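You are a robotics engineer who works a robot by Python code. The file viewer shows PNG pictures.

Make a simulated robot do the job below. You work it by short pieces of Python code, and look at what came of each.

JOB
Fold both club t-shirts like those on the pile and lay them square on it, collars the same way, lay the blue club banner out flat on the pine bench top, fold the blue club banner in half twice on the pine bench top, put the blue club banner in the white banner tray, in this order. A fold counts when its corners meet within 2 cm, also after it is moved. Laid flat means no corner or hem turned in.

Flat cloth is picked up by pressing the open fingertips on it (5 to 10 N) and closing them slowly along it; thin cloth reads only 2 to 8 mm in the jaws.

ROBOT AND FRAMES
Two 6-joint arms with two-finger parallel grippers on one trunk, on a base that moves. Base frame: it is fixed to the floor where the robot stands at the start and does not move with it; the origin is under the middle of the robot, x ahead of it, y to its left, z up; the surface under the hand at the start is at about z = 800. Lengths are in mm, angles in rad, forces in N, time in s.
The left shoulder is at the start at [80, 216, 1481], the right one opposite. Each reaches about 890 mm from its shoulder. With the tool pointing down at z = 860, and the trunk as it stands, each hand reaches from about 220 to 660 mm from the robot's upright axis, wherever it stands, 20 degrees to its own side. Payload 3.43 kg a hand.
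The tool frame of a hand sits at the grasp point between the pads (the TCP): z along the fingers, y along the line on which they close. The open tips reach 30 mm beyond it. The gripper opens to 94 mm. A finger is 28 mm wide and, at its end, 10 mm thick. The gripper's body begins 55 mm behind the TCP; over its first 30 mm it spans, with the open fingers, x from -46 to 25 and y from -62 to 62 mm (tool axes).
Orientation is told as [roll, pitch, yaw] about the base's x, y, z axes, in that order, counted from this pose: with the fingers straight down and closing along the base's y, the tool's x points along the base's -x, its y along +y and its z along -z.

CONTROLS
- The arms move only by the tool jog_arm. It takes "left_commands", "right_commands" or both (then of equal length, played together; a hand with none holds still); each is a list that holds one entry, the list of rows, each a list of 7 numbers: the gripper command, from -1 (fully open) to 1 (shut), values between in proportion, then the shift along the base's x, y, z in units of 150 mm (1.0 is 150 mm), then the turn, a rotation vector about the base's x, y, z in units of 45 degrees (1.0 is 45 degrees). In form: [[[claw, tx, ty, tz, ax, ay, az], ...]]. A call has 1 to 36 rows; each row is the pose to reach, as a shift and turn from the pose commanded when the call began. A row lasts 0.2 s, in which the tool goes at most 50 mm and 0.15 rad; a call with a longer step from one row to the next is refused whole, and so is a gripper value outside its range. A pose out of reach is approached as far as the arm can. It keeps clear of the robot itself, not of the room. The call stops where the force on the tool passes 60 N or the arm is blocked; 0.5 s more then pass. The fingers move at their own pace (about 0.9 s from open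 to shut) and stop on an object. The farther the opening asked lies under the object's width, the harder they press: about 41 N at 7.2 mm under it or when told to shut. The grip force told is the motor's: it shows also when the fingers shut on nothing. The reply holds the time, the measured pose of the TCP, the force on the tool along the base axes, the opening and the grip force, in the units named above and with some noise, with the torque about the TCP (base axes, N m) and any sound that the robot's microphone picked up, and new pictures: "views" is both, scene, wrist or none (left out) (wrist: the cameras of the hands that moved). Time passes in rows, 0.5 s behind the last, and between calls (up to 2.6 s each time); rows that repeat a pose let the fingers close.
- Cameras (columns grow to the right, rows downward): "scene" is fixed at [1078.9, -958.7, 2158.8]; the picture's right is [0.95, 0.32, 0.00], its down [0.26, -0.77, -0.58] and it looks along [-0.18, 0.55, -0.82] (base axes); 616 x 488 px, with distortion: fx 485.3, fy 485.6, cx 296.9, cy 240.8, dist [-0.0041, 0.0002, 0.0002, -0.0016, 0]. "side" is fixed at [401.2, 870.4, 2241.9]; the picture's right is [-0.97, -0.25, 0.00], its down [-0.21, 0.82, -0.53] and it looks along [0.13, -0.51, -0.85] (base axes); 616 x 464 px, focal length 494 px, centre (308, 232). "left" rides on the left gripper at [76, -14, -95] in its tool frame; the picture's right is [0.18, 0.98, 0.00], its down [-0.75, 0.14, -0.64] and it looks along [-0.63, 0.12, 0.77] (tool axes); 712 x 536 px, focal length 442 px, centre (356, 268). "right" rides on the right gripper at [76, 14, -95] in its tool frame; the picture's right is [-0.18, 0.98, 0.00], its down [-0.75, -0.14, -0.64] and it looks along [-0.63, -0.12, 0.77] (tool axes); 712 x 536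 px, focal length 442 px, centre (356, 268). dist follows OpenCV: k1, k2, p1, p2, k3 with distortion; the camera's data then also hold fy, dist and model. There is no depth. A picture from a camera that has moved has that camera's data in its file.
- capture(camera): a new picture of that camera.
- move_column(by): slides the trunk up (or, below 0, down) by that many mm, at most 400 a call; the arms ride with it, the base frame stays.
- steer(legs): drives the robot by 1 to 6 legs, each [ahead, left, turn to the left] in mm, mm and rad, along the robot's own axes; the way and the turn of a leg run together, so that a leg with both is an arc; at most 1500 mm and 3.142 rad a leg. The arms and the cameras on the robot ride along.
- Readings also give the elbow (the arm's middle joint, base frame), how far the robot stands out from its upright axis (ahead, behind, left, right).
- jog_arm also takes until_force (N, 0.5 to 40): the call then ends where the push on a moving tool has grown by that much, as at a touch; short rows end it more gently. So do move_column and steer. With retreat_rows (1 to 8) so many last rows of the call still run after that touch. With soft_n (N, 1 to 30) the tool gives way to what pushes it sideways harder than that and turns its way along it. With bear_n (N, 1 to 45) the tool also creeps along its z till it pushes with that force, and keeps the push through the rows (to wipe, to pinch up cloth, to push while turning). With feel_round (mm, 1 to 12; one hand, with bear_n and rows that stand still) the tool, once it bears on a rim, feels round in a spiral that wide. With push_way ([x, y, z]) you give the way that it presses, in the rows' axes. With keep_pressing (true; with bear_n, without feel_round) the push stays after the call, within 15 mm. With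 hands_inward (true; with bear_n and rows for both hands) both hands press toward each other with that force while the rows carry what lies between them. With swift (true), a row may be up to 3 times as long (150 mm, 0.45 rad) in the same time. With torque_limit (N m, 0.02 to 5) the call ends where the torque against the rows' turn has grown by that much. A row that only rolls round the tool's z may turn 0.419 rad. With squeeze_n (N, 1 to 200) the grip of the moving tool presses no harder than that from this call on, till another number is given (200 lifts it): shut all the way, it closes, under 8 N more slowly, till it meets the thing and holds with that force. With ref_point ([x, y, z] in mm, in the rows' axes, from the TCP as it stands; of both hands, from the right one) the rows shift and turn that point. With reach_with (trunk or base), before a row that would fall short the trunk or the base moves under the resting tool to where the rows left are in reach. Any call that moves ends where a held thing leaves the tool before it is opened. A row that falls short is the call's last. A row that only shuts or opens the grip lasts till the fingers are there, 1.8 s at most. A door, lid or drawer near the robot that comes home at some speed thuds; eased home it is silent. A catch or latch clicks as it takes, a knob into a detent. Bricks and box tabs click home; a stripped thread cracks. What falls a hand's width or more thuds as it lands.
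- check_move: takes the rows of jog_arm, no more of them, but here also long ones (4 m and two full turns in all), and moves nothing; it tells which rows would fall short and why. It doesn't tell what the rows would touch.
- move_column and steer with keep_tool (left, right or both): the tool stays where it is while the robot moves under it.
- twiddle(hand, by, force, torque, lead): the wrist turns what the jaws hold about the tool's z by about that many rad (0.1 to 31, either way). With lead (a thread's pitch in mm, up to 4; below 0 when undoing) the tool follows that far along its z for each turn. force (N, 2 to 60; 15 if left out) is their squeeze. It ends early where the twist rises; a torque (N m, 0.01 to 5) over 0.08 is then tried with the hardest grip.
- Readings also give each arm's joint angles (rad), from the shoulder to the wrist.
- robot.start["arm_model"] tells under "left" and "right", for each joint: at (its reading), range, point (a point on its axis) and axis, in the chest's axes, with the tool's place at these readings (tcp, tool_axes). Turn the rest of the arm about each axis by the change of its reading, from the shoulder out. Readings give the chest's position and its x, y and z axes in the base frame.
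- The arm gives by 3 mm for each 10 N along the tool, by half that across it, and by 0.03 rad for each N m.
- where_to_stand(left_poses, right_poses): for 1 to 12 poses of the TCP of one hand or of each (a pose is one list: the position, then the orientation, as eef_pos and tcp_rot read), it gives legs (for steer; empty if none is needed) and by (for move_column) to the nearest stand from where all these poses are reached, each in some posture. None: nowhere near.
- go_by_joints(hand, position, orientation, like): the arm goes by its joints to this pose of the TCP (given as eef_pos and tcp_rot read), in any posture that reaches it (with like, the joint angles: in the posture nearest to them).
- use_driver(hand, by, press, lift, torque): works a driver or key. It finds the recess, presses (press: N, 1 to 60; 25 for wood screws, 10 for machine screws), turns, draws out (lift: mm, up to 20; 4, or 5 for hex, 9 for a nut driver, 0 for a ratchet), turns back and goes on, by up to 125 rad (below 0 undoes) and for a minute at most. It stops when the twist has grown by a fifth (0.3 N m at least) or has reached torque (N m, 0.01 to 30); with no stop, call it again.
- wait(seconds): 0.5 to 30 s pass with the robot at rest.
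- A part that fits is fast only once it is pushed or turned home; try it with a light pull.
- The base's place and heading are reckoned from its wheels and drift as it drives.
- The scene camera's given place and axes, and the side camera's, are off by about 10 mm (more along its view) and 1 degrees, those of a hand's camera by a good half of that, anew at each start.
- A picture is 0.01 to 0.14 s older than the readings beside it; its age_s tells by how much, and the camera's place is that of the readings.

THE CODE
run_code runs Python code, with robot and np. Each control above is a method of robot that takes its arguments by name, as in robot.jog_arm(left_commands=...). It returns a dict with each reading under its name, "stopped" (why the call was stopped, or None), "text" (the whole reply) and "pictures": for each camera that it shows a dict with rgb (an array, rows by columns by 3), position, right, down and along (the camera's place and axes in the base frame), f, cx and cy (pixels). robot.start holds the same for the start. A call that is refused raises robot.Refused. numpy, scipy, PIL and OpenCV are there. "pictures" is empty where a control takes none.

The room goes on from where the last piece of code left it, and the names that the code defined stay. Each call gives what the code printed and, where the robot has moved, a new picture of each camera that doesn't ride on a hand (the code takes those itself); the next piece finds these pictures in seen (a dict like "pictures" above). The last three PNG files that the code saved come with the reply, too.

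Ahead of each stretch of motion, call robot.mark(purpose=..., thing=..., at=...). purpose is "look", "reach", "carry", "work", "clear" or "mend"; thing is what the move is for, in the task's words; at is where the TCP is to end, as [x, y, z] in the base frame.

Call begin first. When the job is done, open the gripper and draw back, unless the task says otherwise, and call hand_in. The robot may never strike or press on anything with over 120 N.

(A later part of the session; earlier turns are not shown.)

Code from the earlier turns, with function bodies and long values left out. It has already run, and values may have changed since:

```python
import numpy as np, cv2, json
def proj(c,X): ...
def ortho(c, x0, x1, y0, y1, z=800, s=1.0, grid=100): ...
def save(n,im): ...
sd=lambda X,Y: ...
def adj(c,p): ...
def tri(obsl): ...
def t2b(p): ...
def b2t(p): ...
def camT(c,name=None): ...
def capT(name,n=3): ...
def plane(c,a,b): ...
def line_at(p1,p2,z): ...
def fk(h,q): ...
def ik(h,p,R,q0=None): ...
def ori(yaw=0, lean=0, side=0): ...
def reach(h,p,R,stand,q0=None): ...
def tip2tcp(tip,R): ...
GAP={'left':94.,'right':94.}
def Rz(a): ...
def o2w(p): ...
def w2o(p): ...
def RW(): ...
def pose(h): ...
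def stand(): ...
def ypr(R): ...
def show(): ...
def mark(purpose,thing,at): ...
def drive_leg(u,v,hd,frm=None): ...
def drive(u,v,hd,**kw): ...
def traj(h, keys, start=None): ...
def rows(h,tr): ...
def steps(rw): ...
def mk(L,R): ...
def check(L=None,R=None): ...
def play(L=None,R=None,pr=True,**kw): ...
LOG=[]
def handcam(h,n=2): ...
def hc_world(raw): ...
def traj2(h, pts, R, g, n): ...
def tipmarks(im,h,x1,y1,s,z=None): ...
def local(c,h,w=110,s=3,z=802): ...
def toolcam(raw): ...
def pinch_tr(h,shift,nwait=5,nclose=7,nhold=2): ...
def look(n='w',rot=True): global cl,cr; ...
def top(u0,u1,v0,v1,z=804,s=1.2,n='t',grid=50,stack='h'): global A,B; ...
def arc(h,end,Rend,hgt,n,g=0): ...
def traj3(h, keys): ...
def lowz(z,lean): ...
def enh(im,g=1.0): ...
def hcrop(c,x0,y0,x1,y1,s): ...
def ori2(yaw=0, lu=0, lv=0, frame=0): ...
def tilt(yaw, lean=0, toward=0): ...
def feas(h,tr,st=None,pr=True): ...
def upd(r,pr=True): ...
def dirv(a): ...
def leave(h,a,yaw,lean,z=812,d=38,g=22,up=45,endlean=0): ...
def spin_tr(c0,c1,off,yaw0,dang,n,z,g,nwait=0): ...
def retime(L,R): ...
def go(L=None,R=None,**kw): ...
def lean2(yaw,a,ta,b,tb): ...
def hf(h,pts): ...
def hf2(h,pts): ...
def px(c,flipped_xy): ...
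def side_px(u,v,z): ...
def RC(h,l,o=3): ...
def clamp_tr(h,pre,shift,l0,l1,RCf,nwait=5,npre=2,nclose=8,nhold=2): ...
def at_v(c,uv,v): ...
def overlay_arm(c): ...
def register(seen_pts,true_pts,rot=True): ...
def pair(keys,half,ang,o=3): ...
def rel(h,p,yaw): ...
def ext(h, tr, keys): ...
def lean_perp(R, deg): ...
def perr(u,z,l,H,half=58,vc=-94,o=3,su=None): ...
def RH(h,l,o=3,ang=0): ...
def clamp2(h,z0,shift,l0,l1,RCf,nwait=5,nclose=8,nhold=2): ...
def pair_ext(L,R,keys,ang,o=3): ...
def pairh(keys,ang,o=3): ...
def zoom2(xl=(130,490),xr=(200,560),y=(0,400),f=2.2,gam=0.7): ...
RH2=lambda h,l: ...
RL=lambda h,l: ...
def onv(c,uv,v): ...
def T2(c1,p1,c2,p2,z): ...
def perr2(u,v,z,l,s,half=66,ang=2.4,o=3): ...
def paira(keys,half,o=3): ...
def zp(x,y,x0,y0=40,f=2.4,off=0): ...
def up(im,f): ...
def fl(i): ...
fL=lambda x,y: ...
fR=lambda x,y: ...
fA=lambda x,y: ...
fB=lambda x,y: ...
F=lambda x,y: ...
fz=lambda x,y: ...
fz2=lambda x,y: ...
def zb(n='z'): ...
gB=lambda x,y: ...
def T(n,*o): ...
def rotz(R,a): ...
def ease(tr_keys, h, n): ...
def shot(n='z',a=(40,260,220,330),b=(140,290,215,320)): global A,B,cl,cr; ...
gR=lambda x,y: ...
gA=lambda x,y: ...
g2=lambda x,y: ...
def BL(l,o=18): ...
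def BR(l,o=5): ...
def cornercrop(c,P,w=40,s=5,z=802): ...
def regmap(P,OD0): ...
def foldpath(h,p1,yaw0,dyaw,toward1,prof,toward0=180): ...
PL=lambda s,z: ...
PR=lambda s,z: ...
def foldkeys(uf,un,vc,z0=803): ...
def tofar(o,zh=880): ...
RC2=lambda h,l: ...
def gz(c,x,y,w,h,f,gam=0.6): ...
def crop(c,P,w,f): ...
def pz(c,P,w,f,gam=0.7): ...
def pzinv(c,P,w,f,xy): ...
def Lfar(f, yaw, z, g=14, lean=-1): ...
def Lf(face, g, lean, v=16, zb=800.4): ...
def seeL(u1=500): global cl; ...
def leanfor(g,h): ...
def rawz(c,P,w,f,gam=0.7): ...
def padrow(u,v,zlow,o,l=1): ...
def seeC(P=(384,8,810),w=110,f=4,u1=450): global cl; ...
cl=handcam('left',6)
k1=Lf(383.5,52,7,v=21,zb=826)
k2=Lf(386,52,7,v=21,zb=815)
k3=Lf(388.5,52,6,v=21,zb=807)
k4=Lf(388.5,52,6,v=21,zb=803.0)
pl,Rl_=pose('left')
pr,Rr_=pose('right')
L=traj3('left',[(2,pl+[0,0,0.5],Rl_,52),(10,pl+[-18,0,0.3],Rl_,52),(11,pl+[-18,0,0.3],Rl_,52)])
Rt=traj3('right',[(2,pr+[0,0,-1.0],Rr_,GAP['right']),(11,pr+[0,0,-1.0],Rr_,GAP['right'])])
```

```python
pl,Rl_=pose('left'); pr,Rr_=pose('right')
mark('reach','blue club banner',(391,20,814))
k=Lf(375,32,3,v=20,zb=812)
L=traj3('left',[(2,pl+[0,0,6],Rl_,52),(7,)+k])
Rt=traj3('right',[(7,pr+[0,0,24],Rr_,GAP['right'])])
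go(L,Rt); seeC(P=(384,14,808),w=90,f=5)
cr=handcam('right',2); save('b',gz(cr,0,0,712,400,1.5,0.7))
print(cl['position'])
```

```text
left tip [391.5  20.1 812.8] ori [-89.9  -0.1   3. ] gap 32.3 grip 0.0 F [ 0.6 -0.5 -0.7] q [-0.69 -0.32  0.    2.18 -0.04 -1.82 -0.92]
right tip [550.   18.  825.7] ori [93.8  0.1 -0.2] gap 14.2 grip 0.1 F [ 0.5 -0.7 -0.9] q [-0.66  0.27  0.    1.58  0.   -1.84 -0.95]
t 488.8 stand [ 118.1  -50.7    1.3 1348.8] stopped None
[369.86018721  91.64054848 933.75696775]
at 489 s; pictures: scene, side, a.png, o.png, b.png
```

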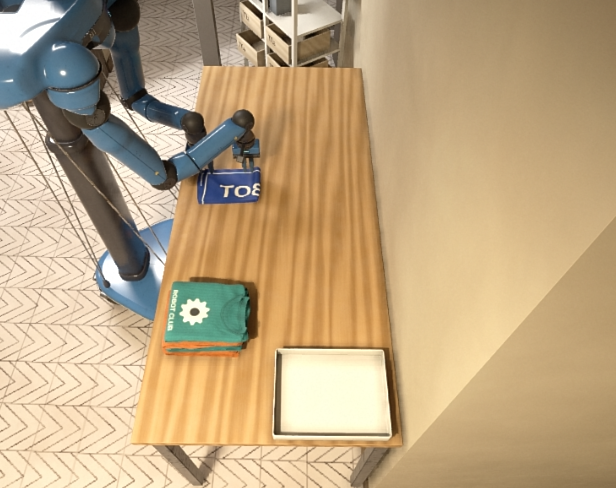

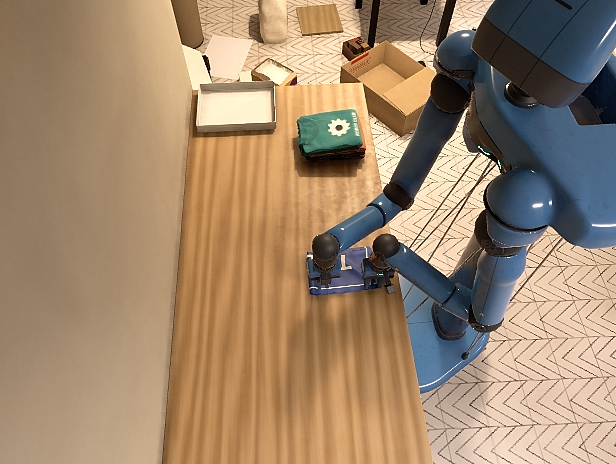

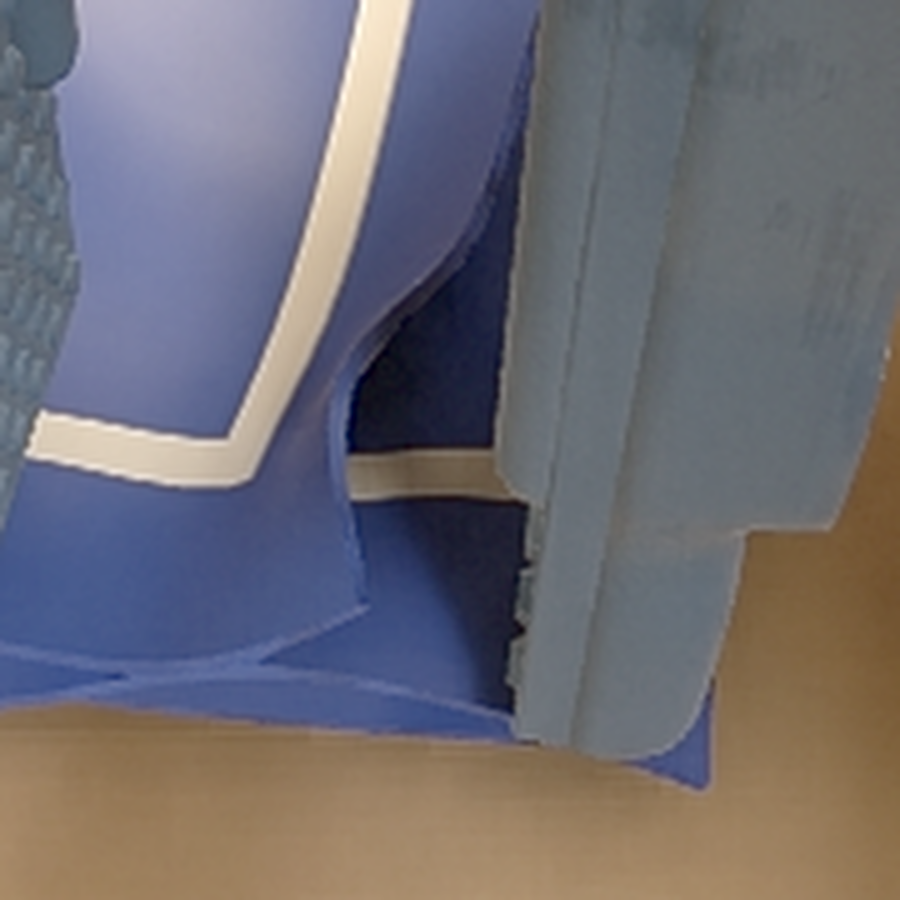

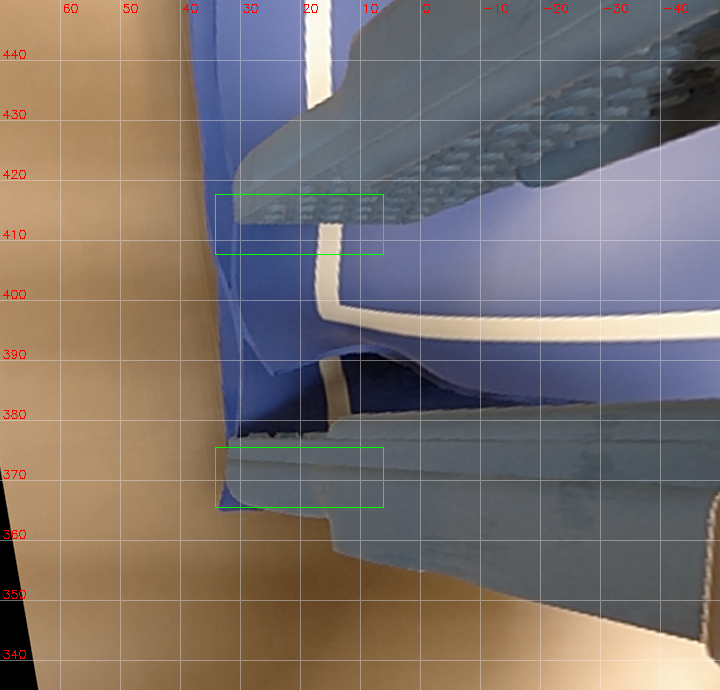

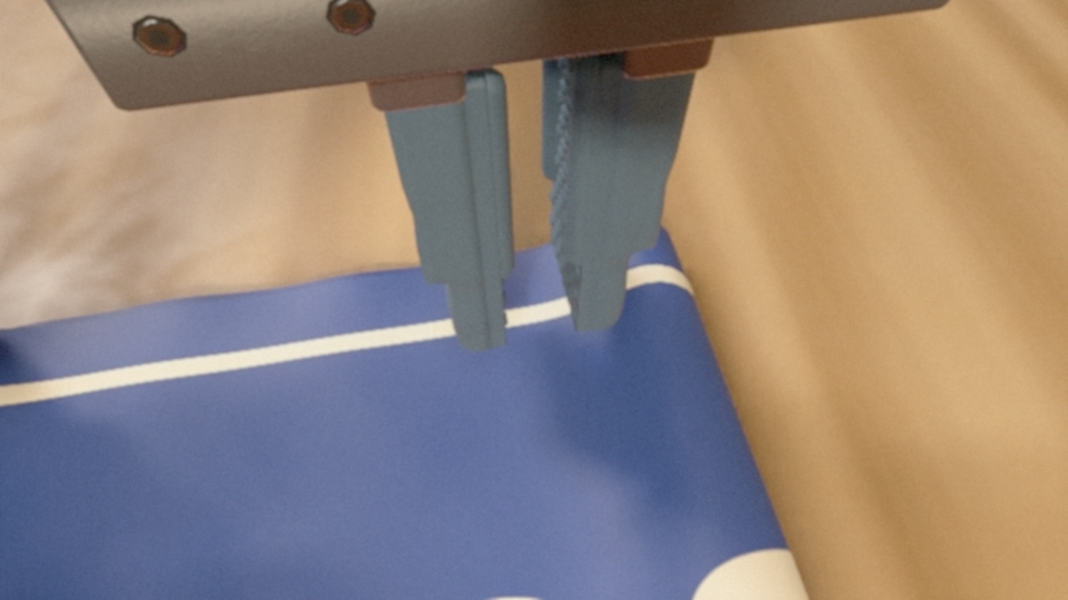

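```python
mark('work','blue club banner',(392,20,804))
L=traj3('left',[(3,)+Lf(382,26,3,v=20,zb=809.5),(7,)+Lf(379.5,26,3,v=20,zb=802.8),(8,)+Lf(379.5,26,3,v=20,zb=802.8),(9,)+Lf(379.5,26,3,v=20,zb=802.8)])
go(L,None); seeC(P=(390,14,808),w=90,f=5)
```

```text
| left_mean force: [1.79, 0.52, 3.6] | right_mean force: [0.85, -0.44, -0.81]
left tip [393.1  20.1 804.9] ori [-89.9  -0.1   3.1] gap 25.1 grip 0.0 F [ 1.8 -0.1  3.6] q [-0.68 -0.32  0.    2.15 -0.04 -1.79 -0.92]
right tip [549.9  17.9 825.5] ori [93.8  0.1 -0.2] gap 14.2 grip 0.0 F [ 0.7 -0.6 -0.8] q [-0.66  0.27  0.    1.58  0.   -1.84 -0.95]
t 490.6 stand [ 118.1  -50.7    1.3 1348.8] stopped None
at 491 s; pictures: scene, side, a.png, o.png
```

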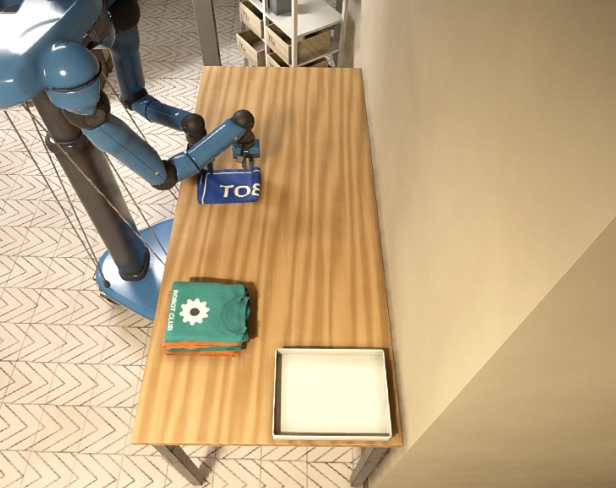

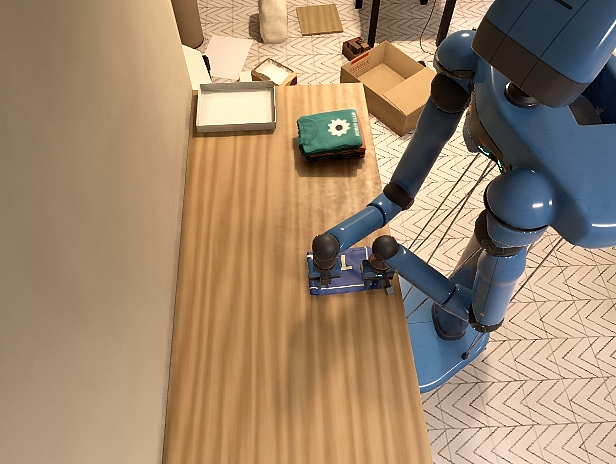

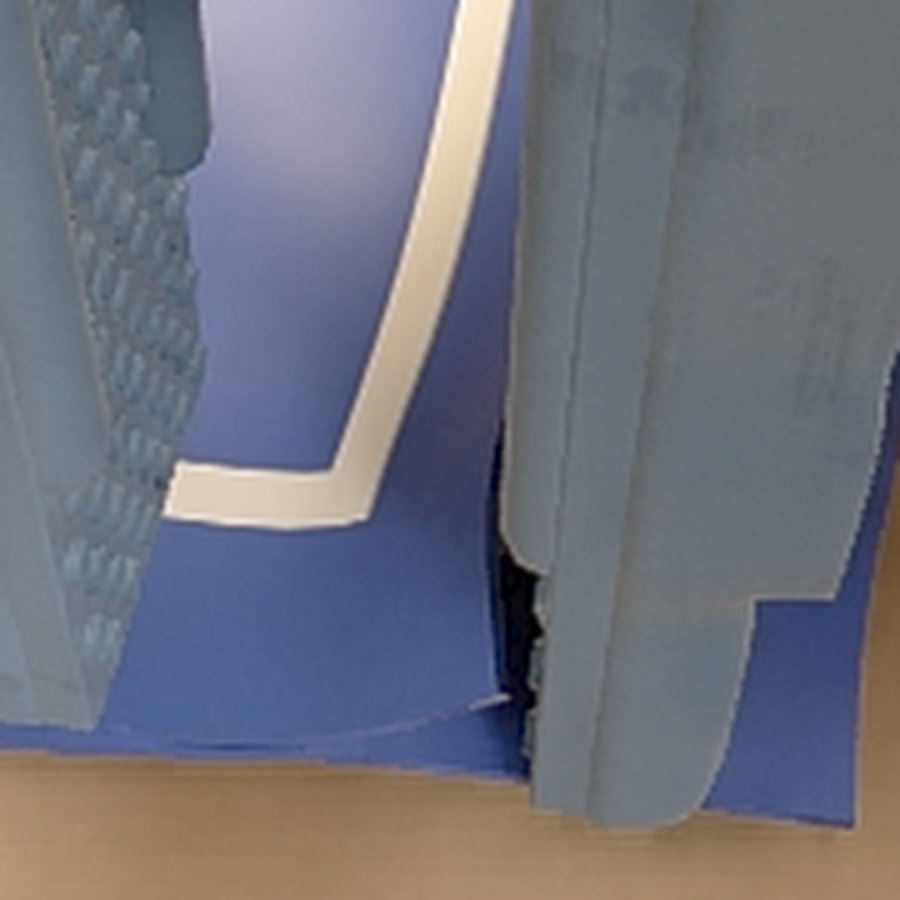

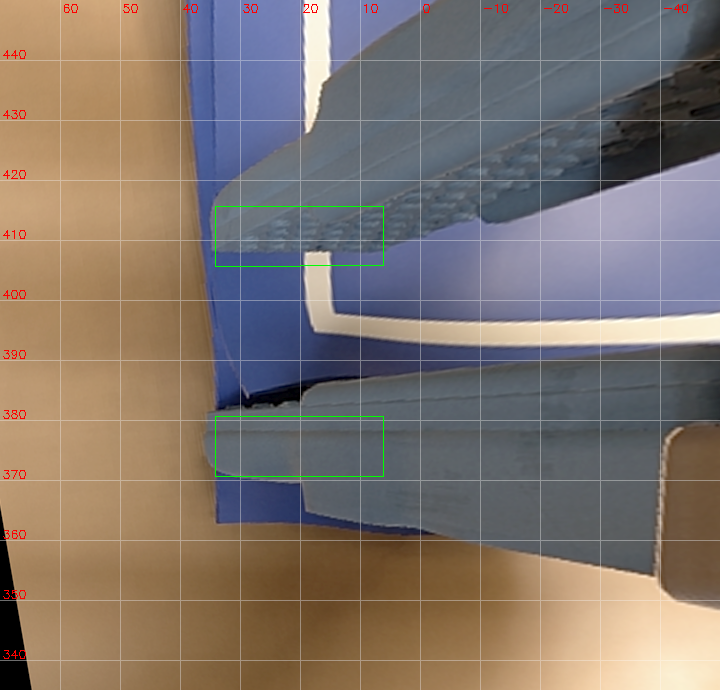

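```python
def Ff(face,g,lean,zf,v=20.1):
    a=np.radians(lean)
    return (np.array([face-g/2*np.cos(a),v,zf-g/2*np.sin(a)]),RH('left',lean,0,0),g)
mark('work','blue club banner',(388,20,804.5))
g0=GAP['left']; print(g0)
L=traj3('left',[(3,)+Ff(405.6,g0,-2,805.9),(7,)+Ff(405.6,35,-2,805.9),(8,)+Ff(405.6,35,-1,805.9),(11,)+Ff(405.6,35,4,805.5),(12,)+Ff(405.6,35,4,805.5),(13,)+Ff(405.6,35,4,805.5)])
go(L,None); seeC(P=(386,14,808),w=90,f=5)
```

```text
26.0
  | left_mean force: [3.09, -1.08, 3.07] | right_mean force: [0.82, -0.45, -0.82]
left tip [388.   19.7 804.8] ori [-90.3   0.5   4. ] gap 35.0 grip 0.0 F [ 2.3 -2.   3. ] q [-0.7  -0.34  0.    2.17 -0.04 -1.76 -0.91]
right tip [549.9  17.9 825.5] ori [93.8  0.1 -0.2] gap 14.2 grip 0.1 F [ 0.6 -0.8 -0.8] q [-0.66  0.27  0.    1.58  0.   -1.84 -0.95]
t 493.8 stand [ 118.1  -50.7    1.3 1348.8] stopped None
at 494 s; pictures: scene, side, a.png, o.png
```

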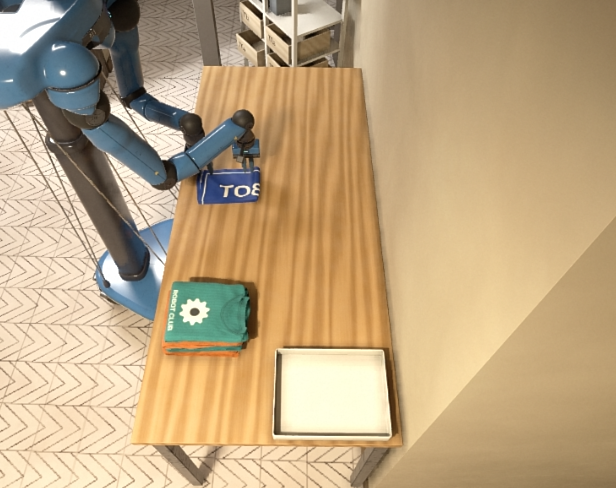

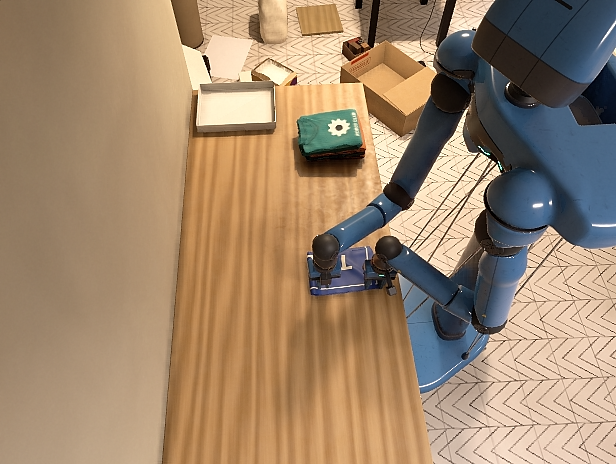

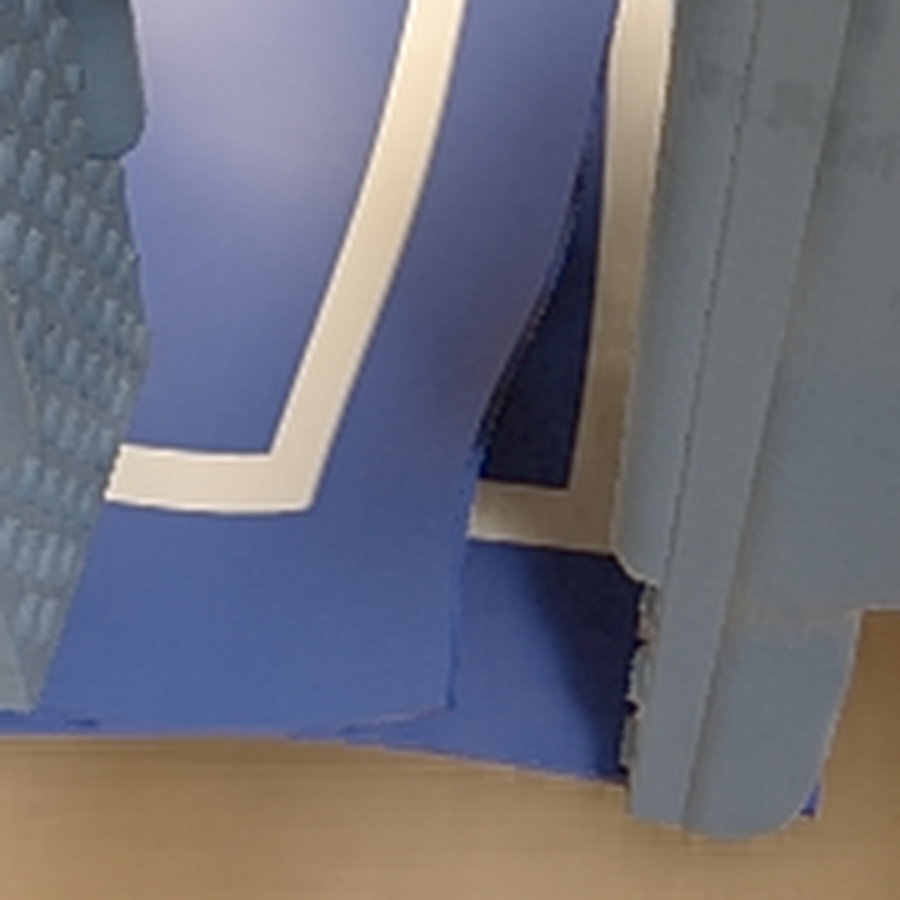

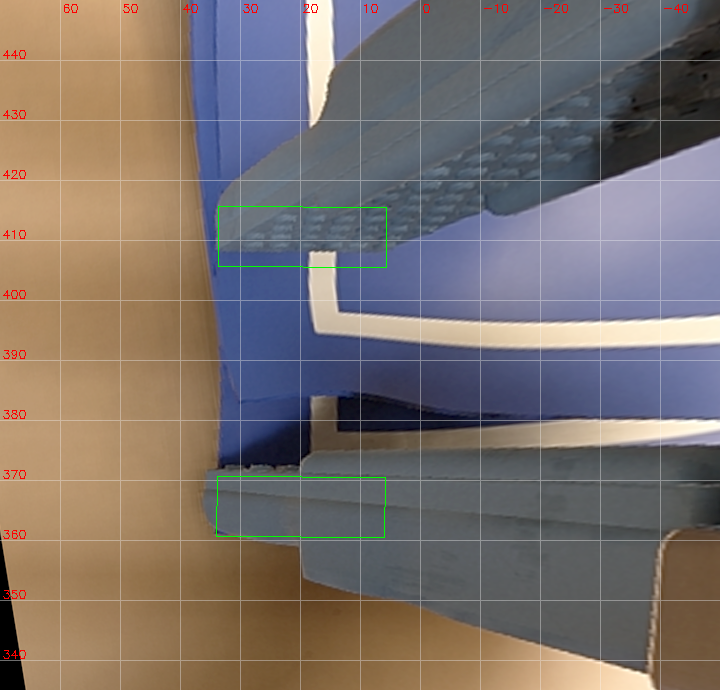

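```python
def Nf(face,g,lean,zn,v=19.8):
    a=np.radians(lean)
    return (np.array([face+g/2*np.cos(a),v,zn+g/2*np.sin(a)]),RH('left',lean,0,0),g)
zn=804.8-17.5*np.sin(np.radians(4)); fc=388-17.46
L=traj3('left',[(1,)+Nf(fc,33,4.2,zn-0.2),(7,)+Nf(fc,23,5.6,zn-0.2),(9,)+Nf(fc,23,5.6,zn-0.2)])
go(L,None); seeC(P=(382,14,808),w=90,f=5)
cr=handcam('right',2); save('b',gz(cr,0,0,712,400,1.5,0.7))
```

```text
| left_mean force: [2.55, 0.65, 6.15] | right_mean force: [0.8, -0.46, -0.81]
left tip [382.   20.  804.7] ori [-89.8  -0.2   5.5] gap 24.1 grip 0.0 F [2.6 0.1 6.2] q [-0.74 -0.36  0.    2.18 -0.07 -1.75 -0.86]
right tip [549.9  17.9 825.5] ori [93.8  0.1 -0.2] gap 14.2 grip 0.1 F [ 0.6 -0.5 -0.8] q [-0.66  0.27  0.    1.58  0.   -1.84 -0.95]
t 496.3 stand [ 118.1  -50.7    1.3 1348.8] stopped None
at 496 s; pictures: scene, side, a.png, o.png, b.png
```

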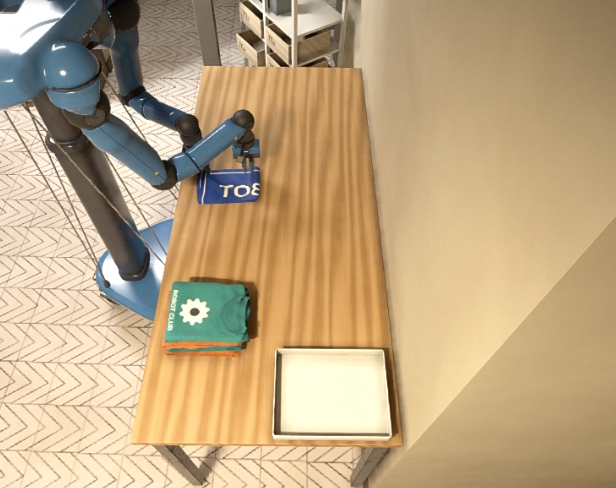

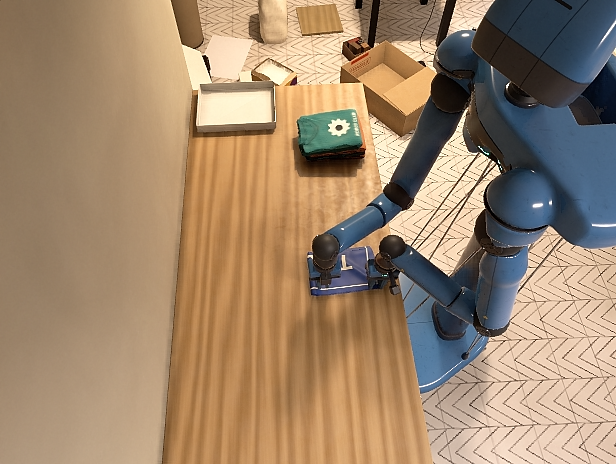

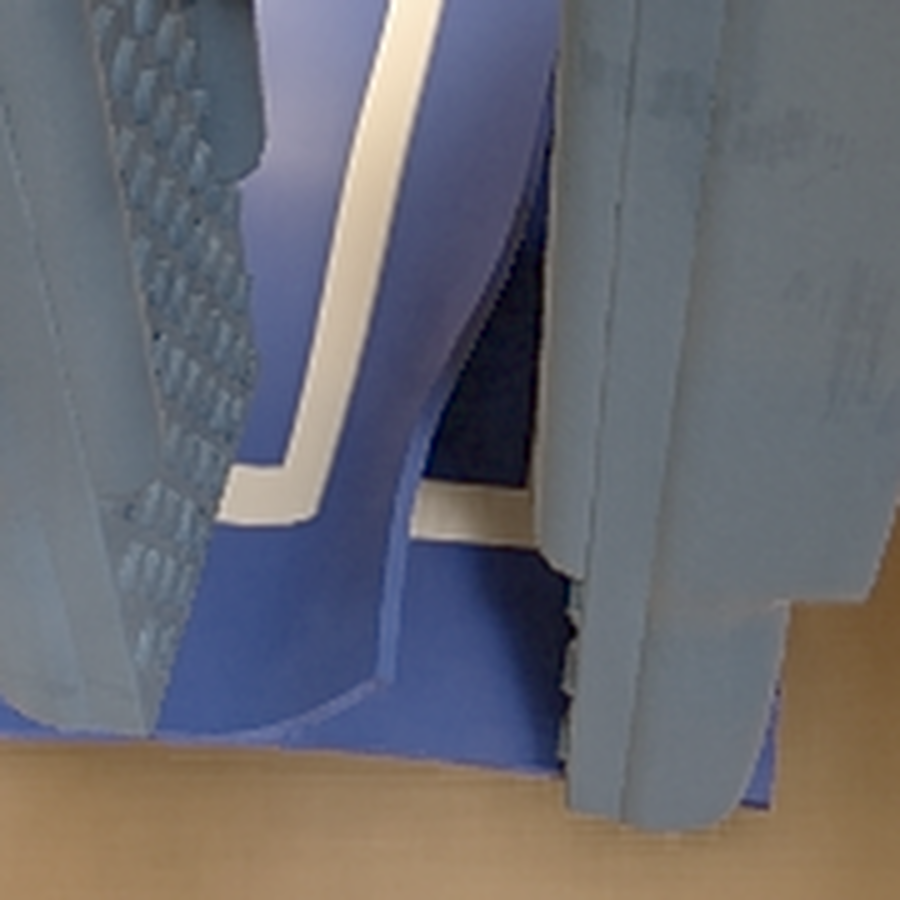

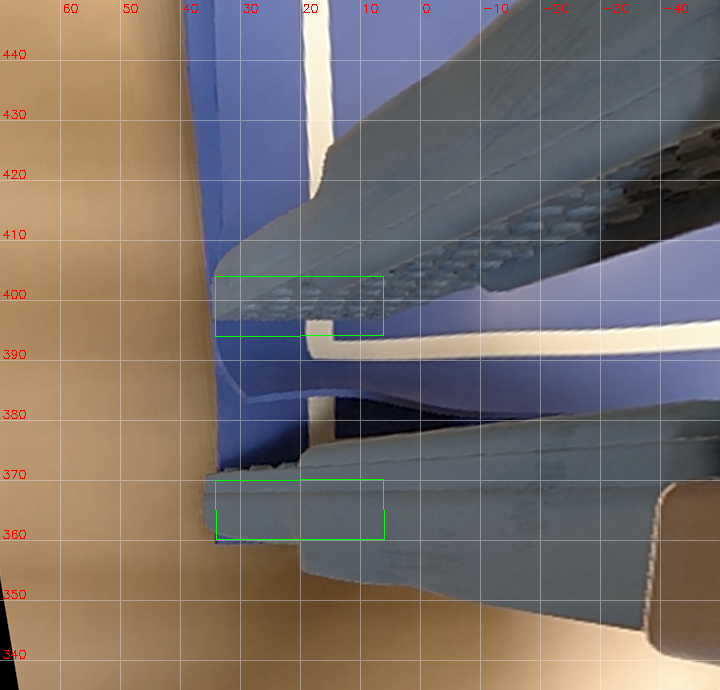

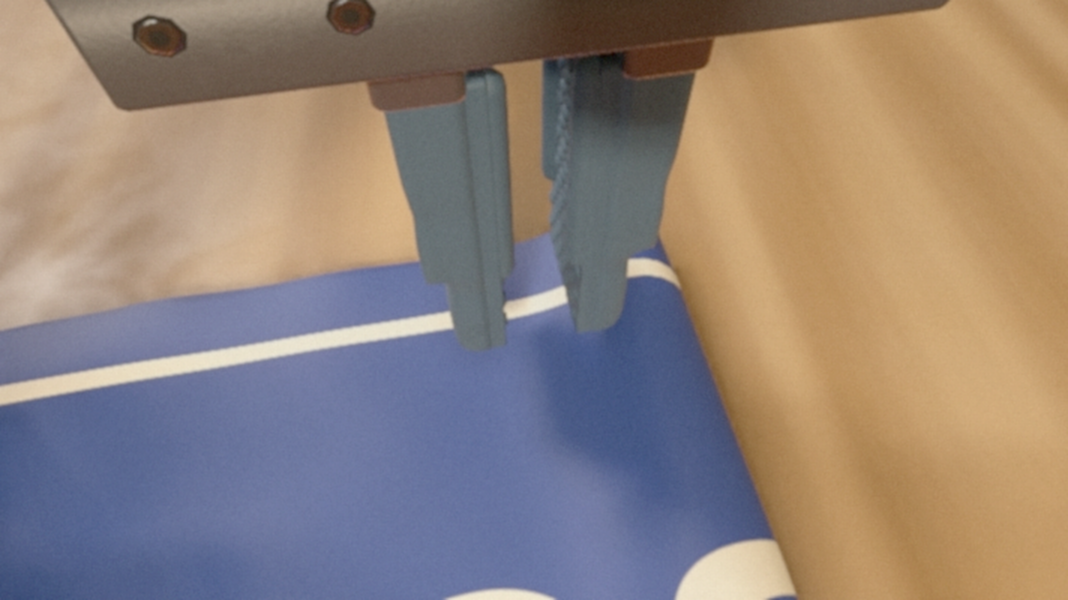

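```python
mark('reach','blue club banner',(389,23,809))
RR=RH('right',2,3,0)
Rt=traj3('right',[(3,(535,5,838),RH('right',0,0,3),14),(8,(420,-98,832),RR,14),(12,(400,-102,809),RR,14),(14,(400,-102,804.0),RR,14),(17,(400,-102,804.0),RR,14)])
R16=RH('left',16,0,0)
L=traj3('left',[(2,(382,20,808),RH('left',7,0,0),24),(7,(384,23,813),R16,26),(11,(384,23,813),R16,26),(15,(388,23,810),R16,12.5),(16,(389,23,809.5),R16,0),(17,(389,23,809.5),R16,0)])
L=[(p,R,g if g>=12 else 0) for p,R,g in L]+[L[-1]]*3; Rt=Rt+[Rt[-1]]*3
go(L,Rt); seeC(P=(386,14,808),w=90,f=5)
cr=handcam('right',2); save('b',gz(cr,0,0,712,400,1.5,0.7))
```

```text
| left_mean force: [2.24, -0.5, 2.34] | right_mean force: [1.3, 0.3, 4.07]
left tip [388.1  23.  807.8] ori [-89.9  -0.2  16. ] gap 1.7 grip 41.0 F [ 2.1 -1.2  2.4] q [-0.85 -0.45  0.    2.22 -0.21 -1.58 -0.76]
right tip [ 399.9 -101.8  805.4] ori [90.5  3.1 -2.1] gap 14.2 grip 0.0 F [1.4 0.  4. ] q [-0.65 -0.31  0.    2.14  0.02 -1.78 -0.9 ]
t 500.4 stand [ 118.1  -50.7    1.3 1348.8] stopped None
at 500 s; pictures: scene, side, a.png, o.png, b.png
```

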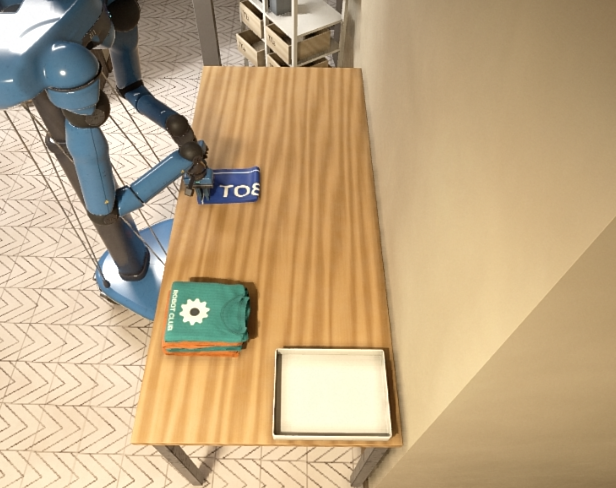

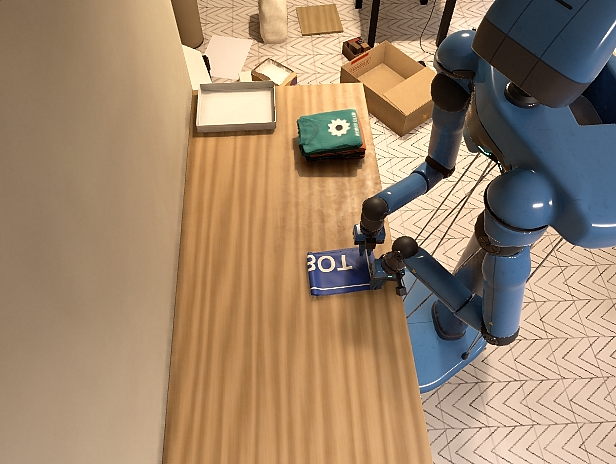

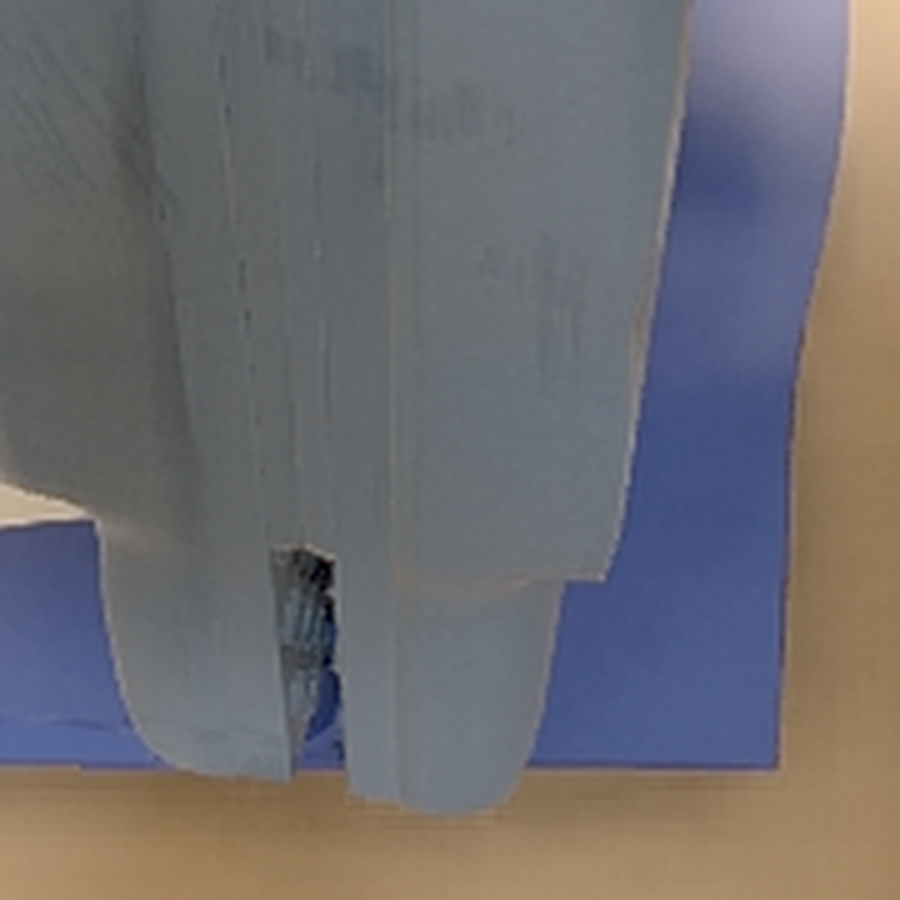

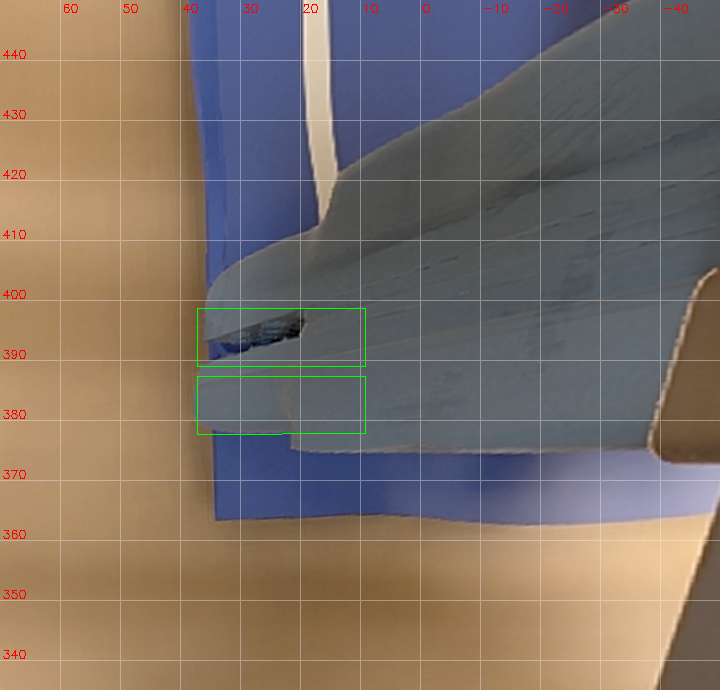

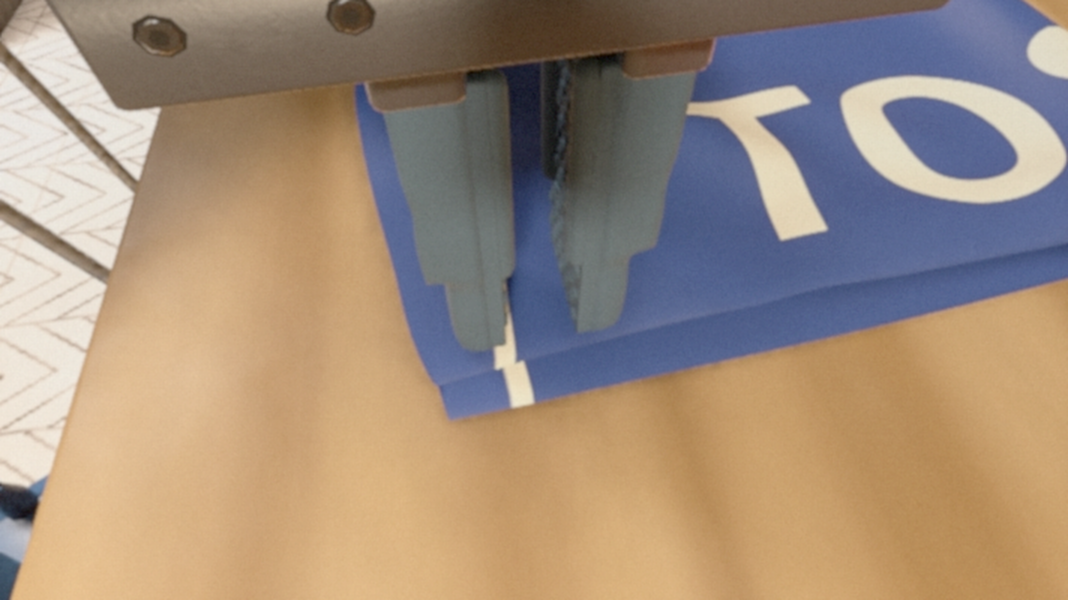

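```python
pl,Rl_=pose('left')
cr0=cr
mark('work','blue club banner',(378,23,816))
L=traj3('left',[(3,pl+[-1,0,8],Rl_,0),(8,pl+[-10,0,9],Rl_,0),(9,pl+[-10,0,9],Rl_,0)])
go(L,None); seeC(P=(386,14,808),w=110,f=4,u1=480)
cr=handcam('right',2)
save('b',np.hstack([ortho(cr0,370,560,-150,0,z=808,s=4,grid=10),ortho(cr,370,560,-150,0,z=808,s=4,grid=10)]))
```

```text
left tip [378.2  23.1 816.8] ori [-89.9  -0.2  16. ] gap 1.7 grip 41.5 F [ 1.7 -1.7  0. ] q [-0.89 -0.47  0.    2.26 -0.22 -1.61 -0.73]
right tip [ 400.  -101.8  805.4] ori [90.5  3.1 -2.1] gap 14.2 grip 0.1 F [ 1.1 -0.   4. ] q [-0.65 -0.31  0.    2.14  0.02 -1.78 -0.9 ]
t 502.5 stand [ 118.1  -50.7    1.3 1348.8] stopped None
at 503 s; pictures: scene, side, a.png, o.png, b.png
```

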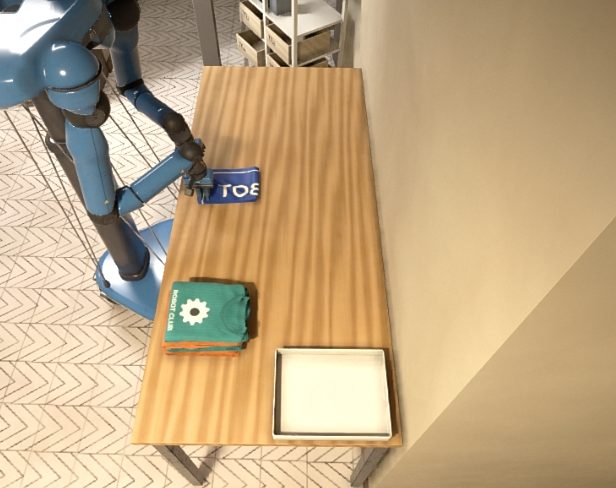

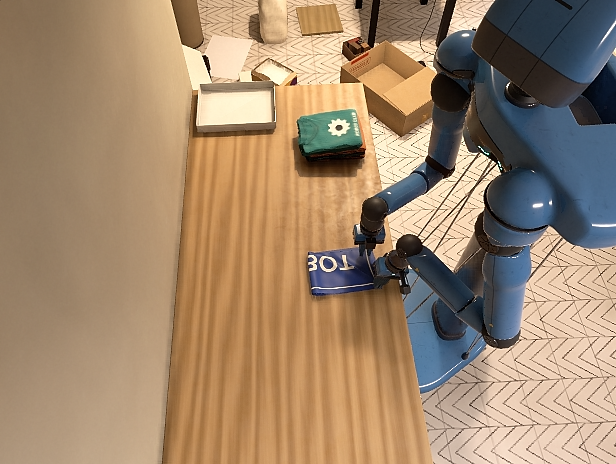

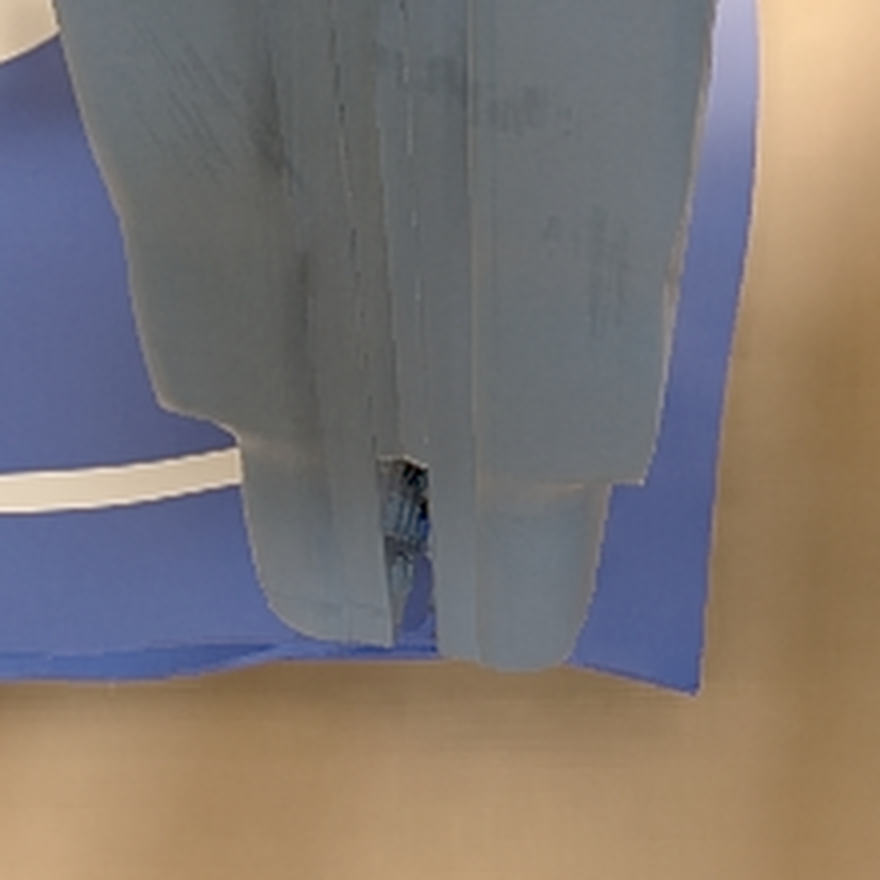

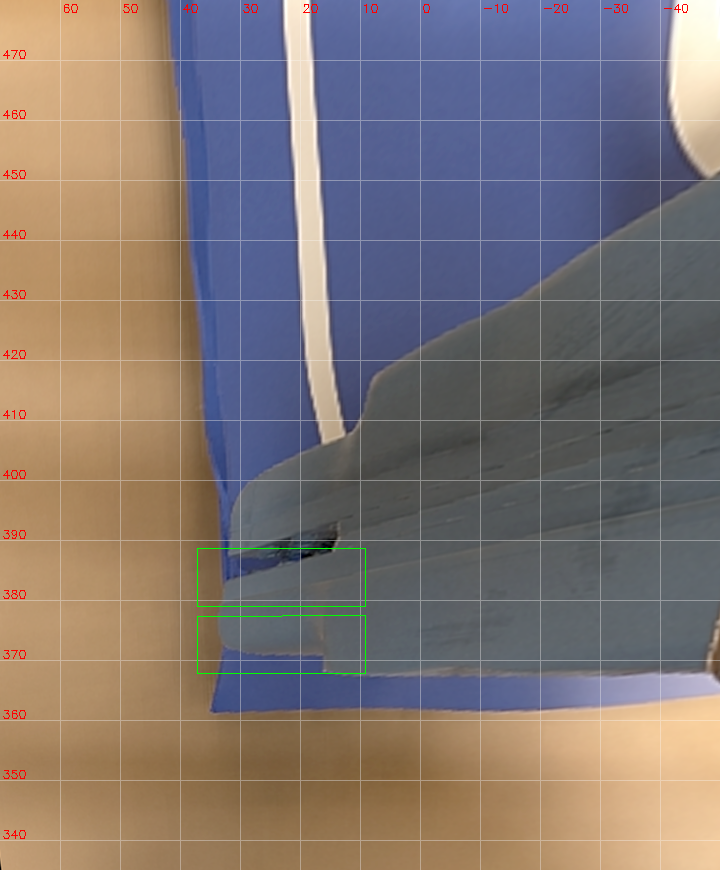

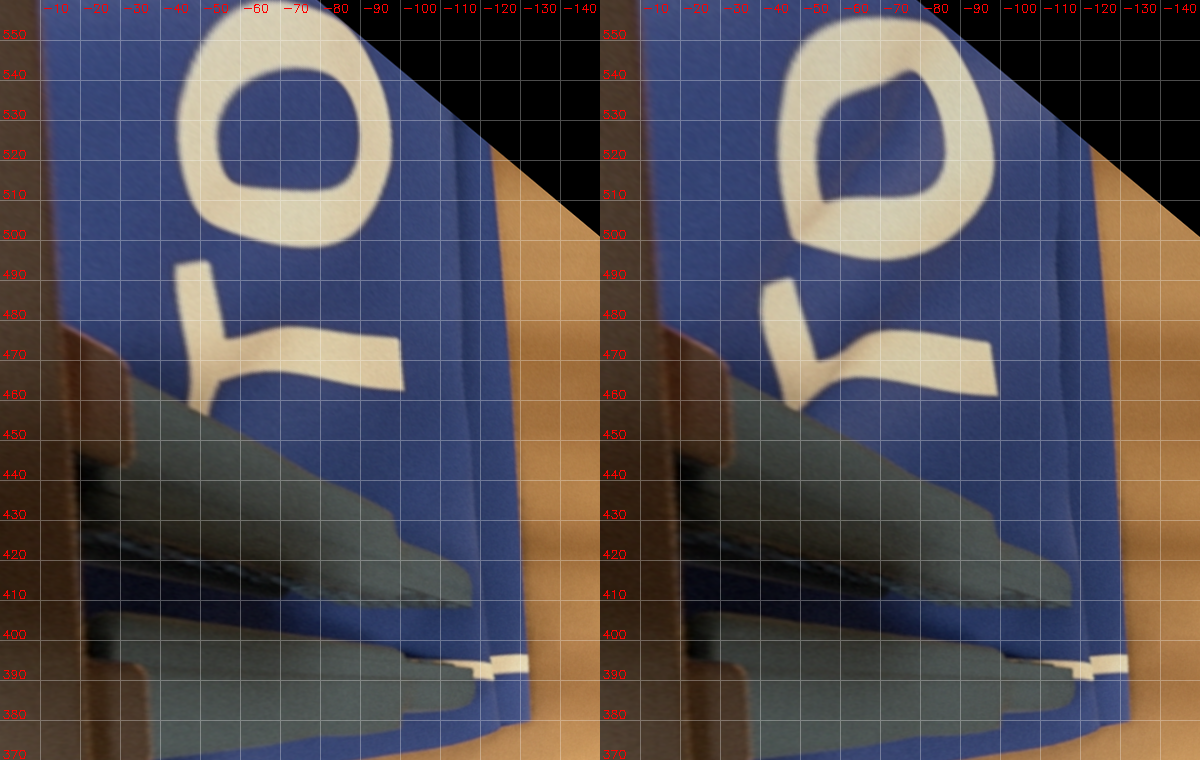

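```python
mark('work','blue club banner',(374,23,810))
R10=RH('left',10,0,0)
L=traj3('left',[(5,(373.5,23,809),R10,0),(6,(373.5,23,809),R10,0)])
go(L,None)
mark('clear','blue club banner',(378,22,842))
L=traj3('left',[(1,(371,23,809.5),R10,14),(5,(364,23,810),RH('left',8,0,0),34),(8,(366,23,828),RH('left',8,0,0),56),(11,(378,22,842),RH('left',8,0,0),66)])
go(L,None); seeC(P=(378,18,808),w=80,f=6,u1=480)
cr=handcam('right',2)
save('b',np.hstack([ortho(cr0,370,560,-150,0,z=808,s=4,grid=10),ortho(cr,370,560,-150,0,z=808,s=4,grid=10)]))
```

```text
left tip [374.2  23.3 809.1] ori [-89.9  -0.    9.9] gap 1.7 grip 41.0 F [ 2.3 -0.5 -0.3] q [-0.81 -0.43  0.    2.23 -0.12 -1.68 -0.8 ]
right tip [ 400.  -101.8  805.4] ori [90.5  3.1 -2.1] gap 14.2 grip 0.0 F [ 1.1 -0.1  4. ] q [-0.65 -0.31  0.    2.14  0.02 -1.78 -0.9 ]
t 504.0 stand [ 118.1  -50.7    1.3 1348.8] stopped None
left tip [377.6  21.9 842. ] ori [-89.9   0.1   8. ] gap 66.3 grip 0.1 F [ 1.4  1.4 -0.3] q [-0.78 -0.38  0.    2.31 -0.1  -1.82 -0.84]
right tip [ 400.1 -101.9  805.4] ori [90.5  3.1 -2.1] gap 14.2 grip 0.1 F [0.9 0.3 4.3] q [-0.65 -0.31  0.    2.14  0.02 -1.78 -0.9 ]
t 506.6 stand [ 118.1  -50.7    1.3 1348.8] stopped None
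at 507 s; pictures: scene, side, a.png, o.png, b.png
```

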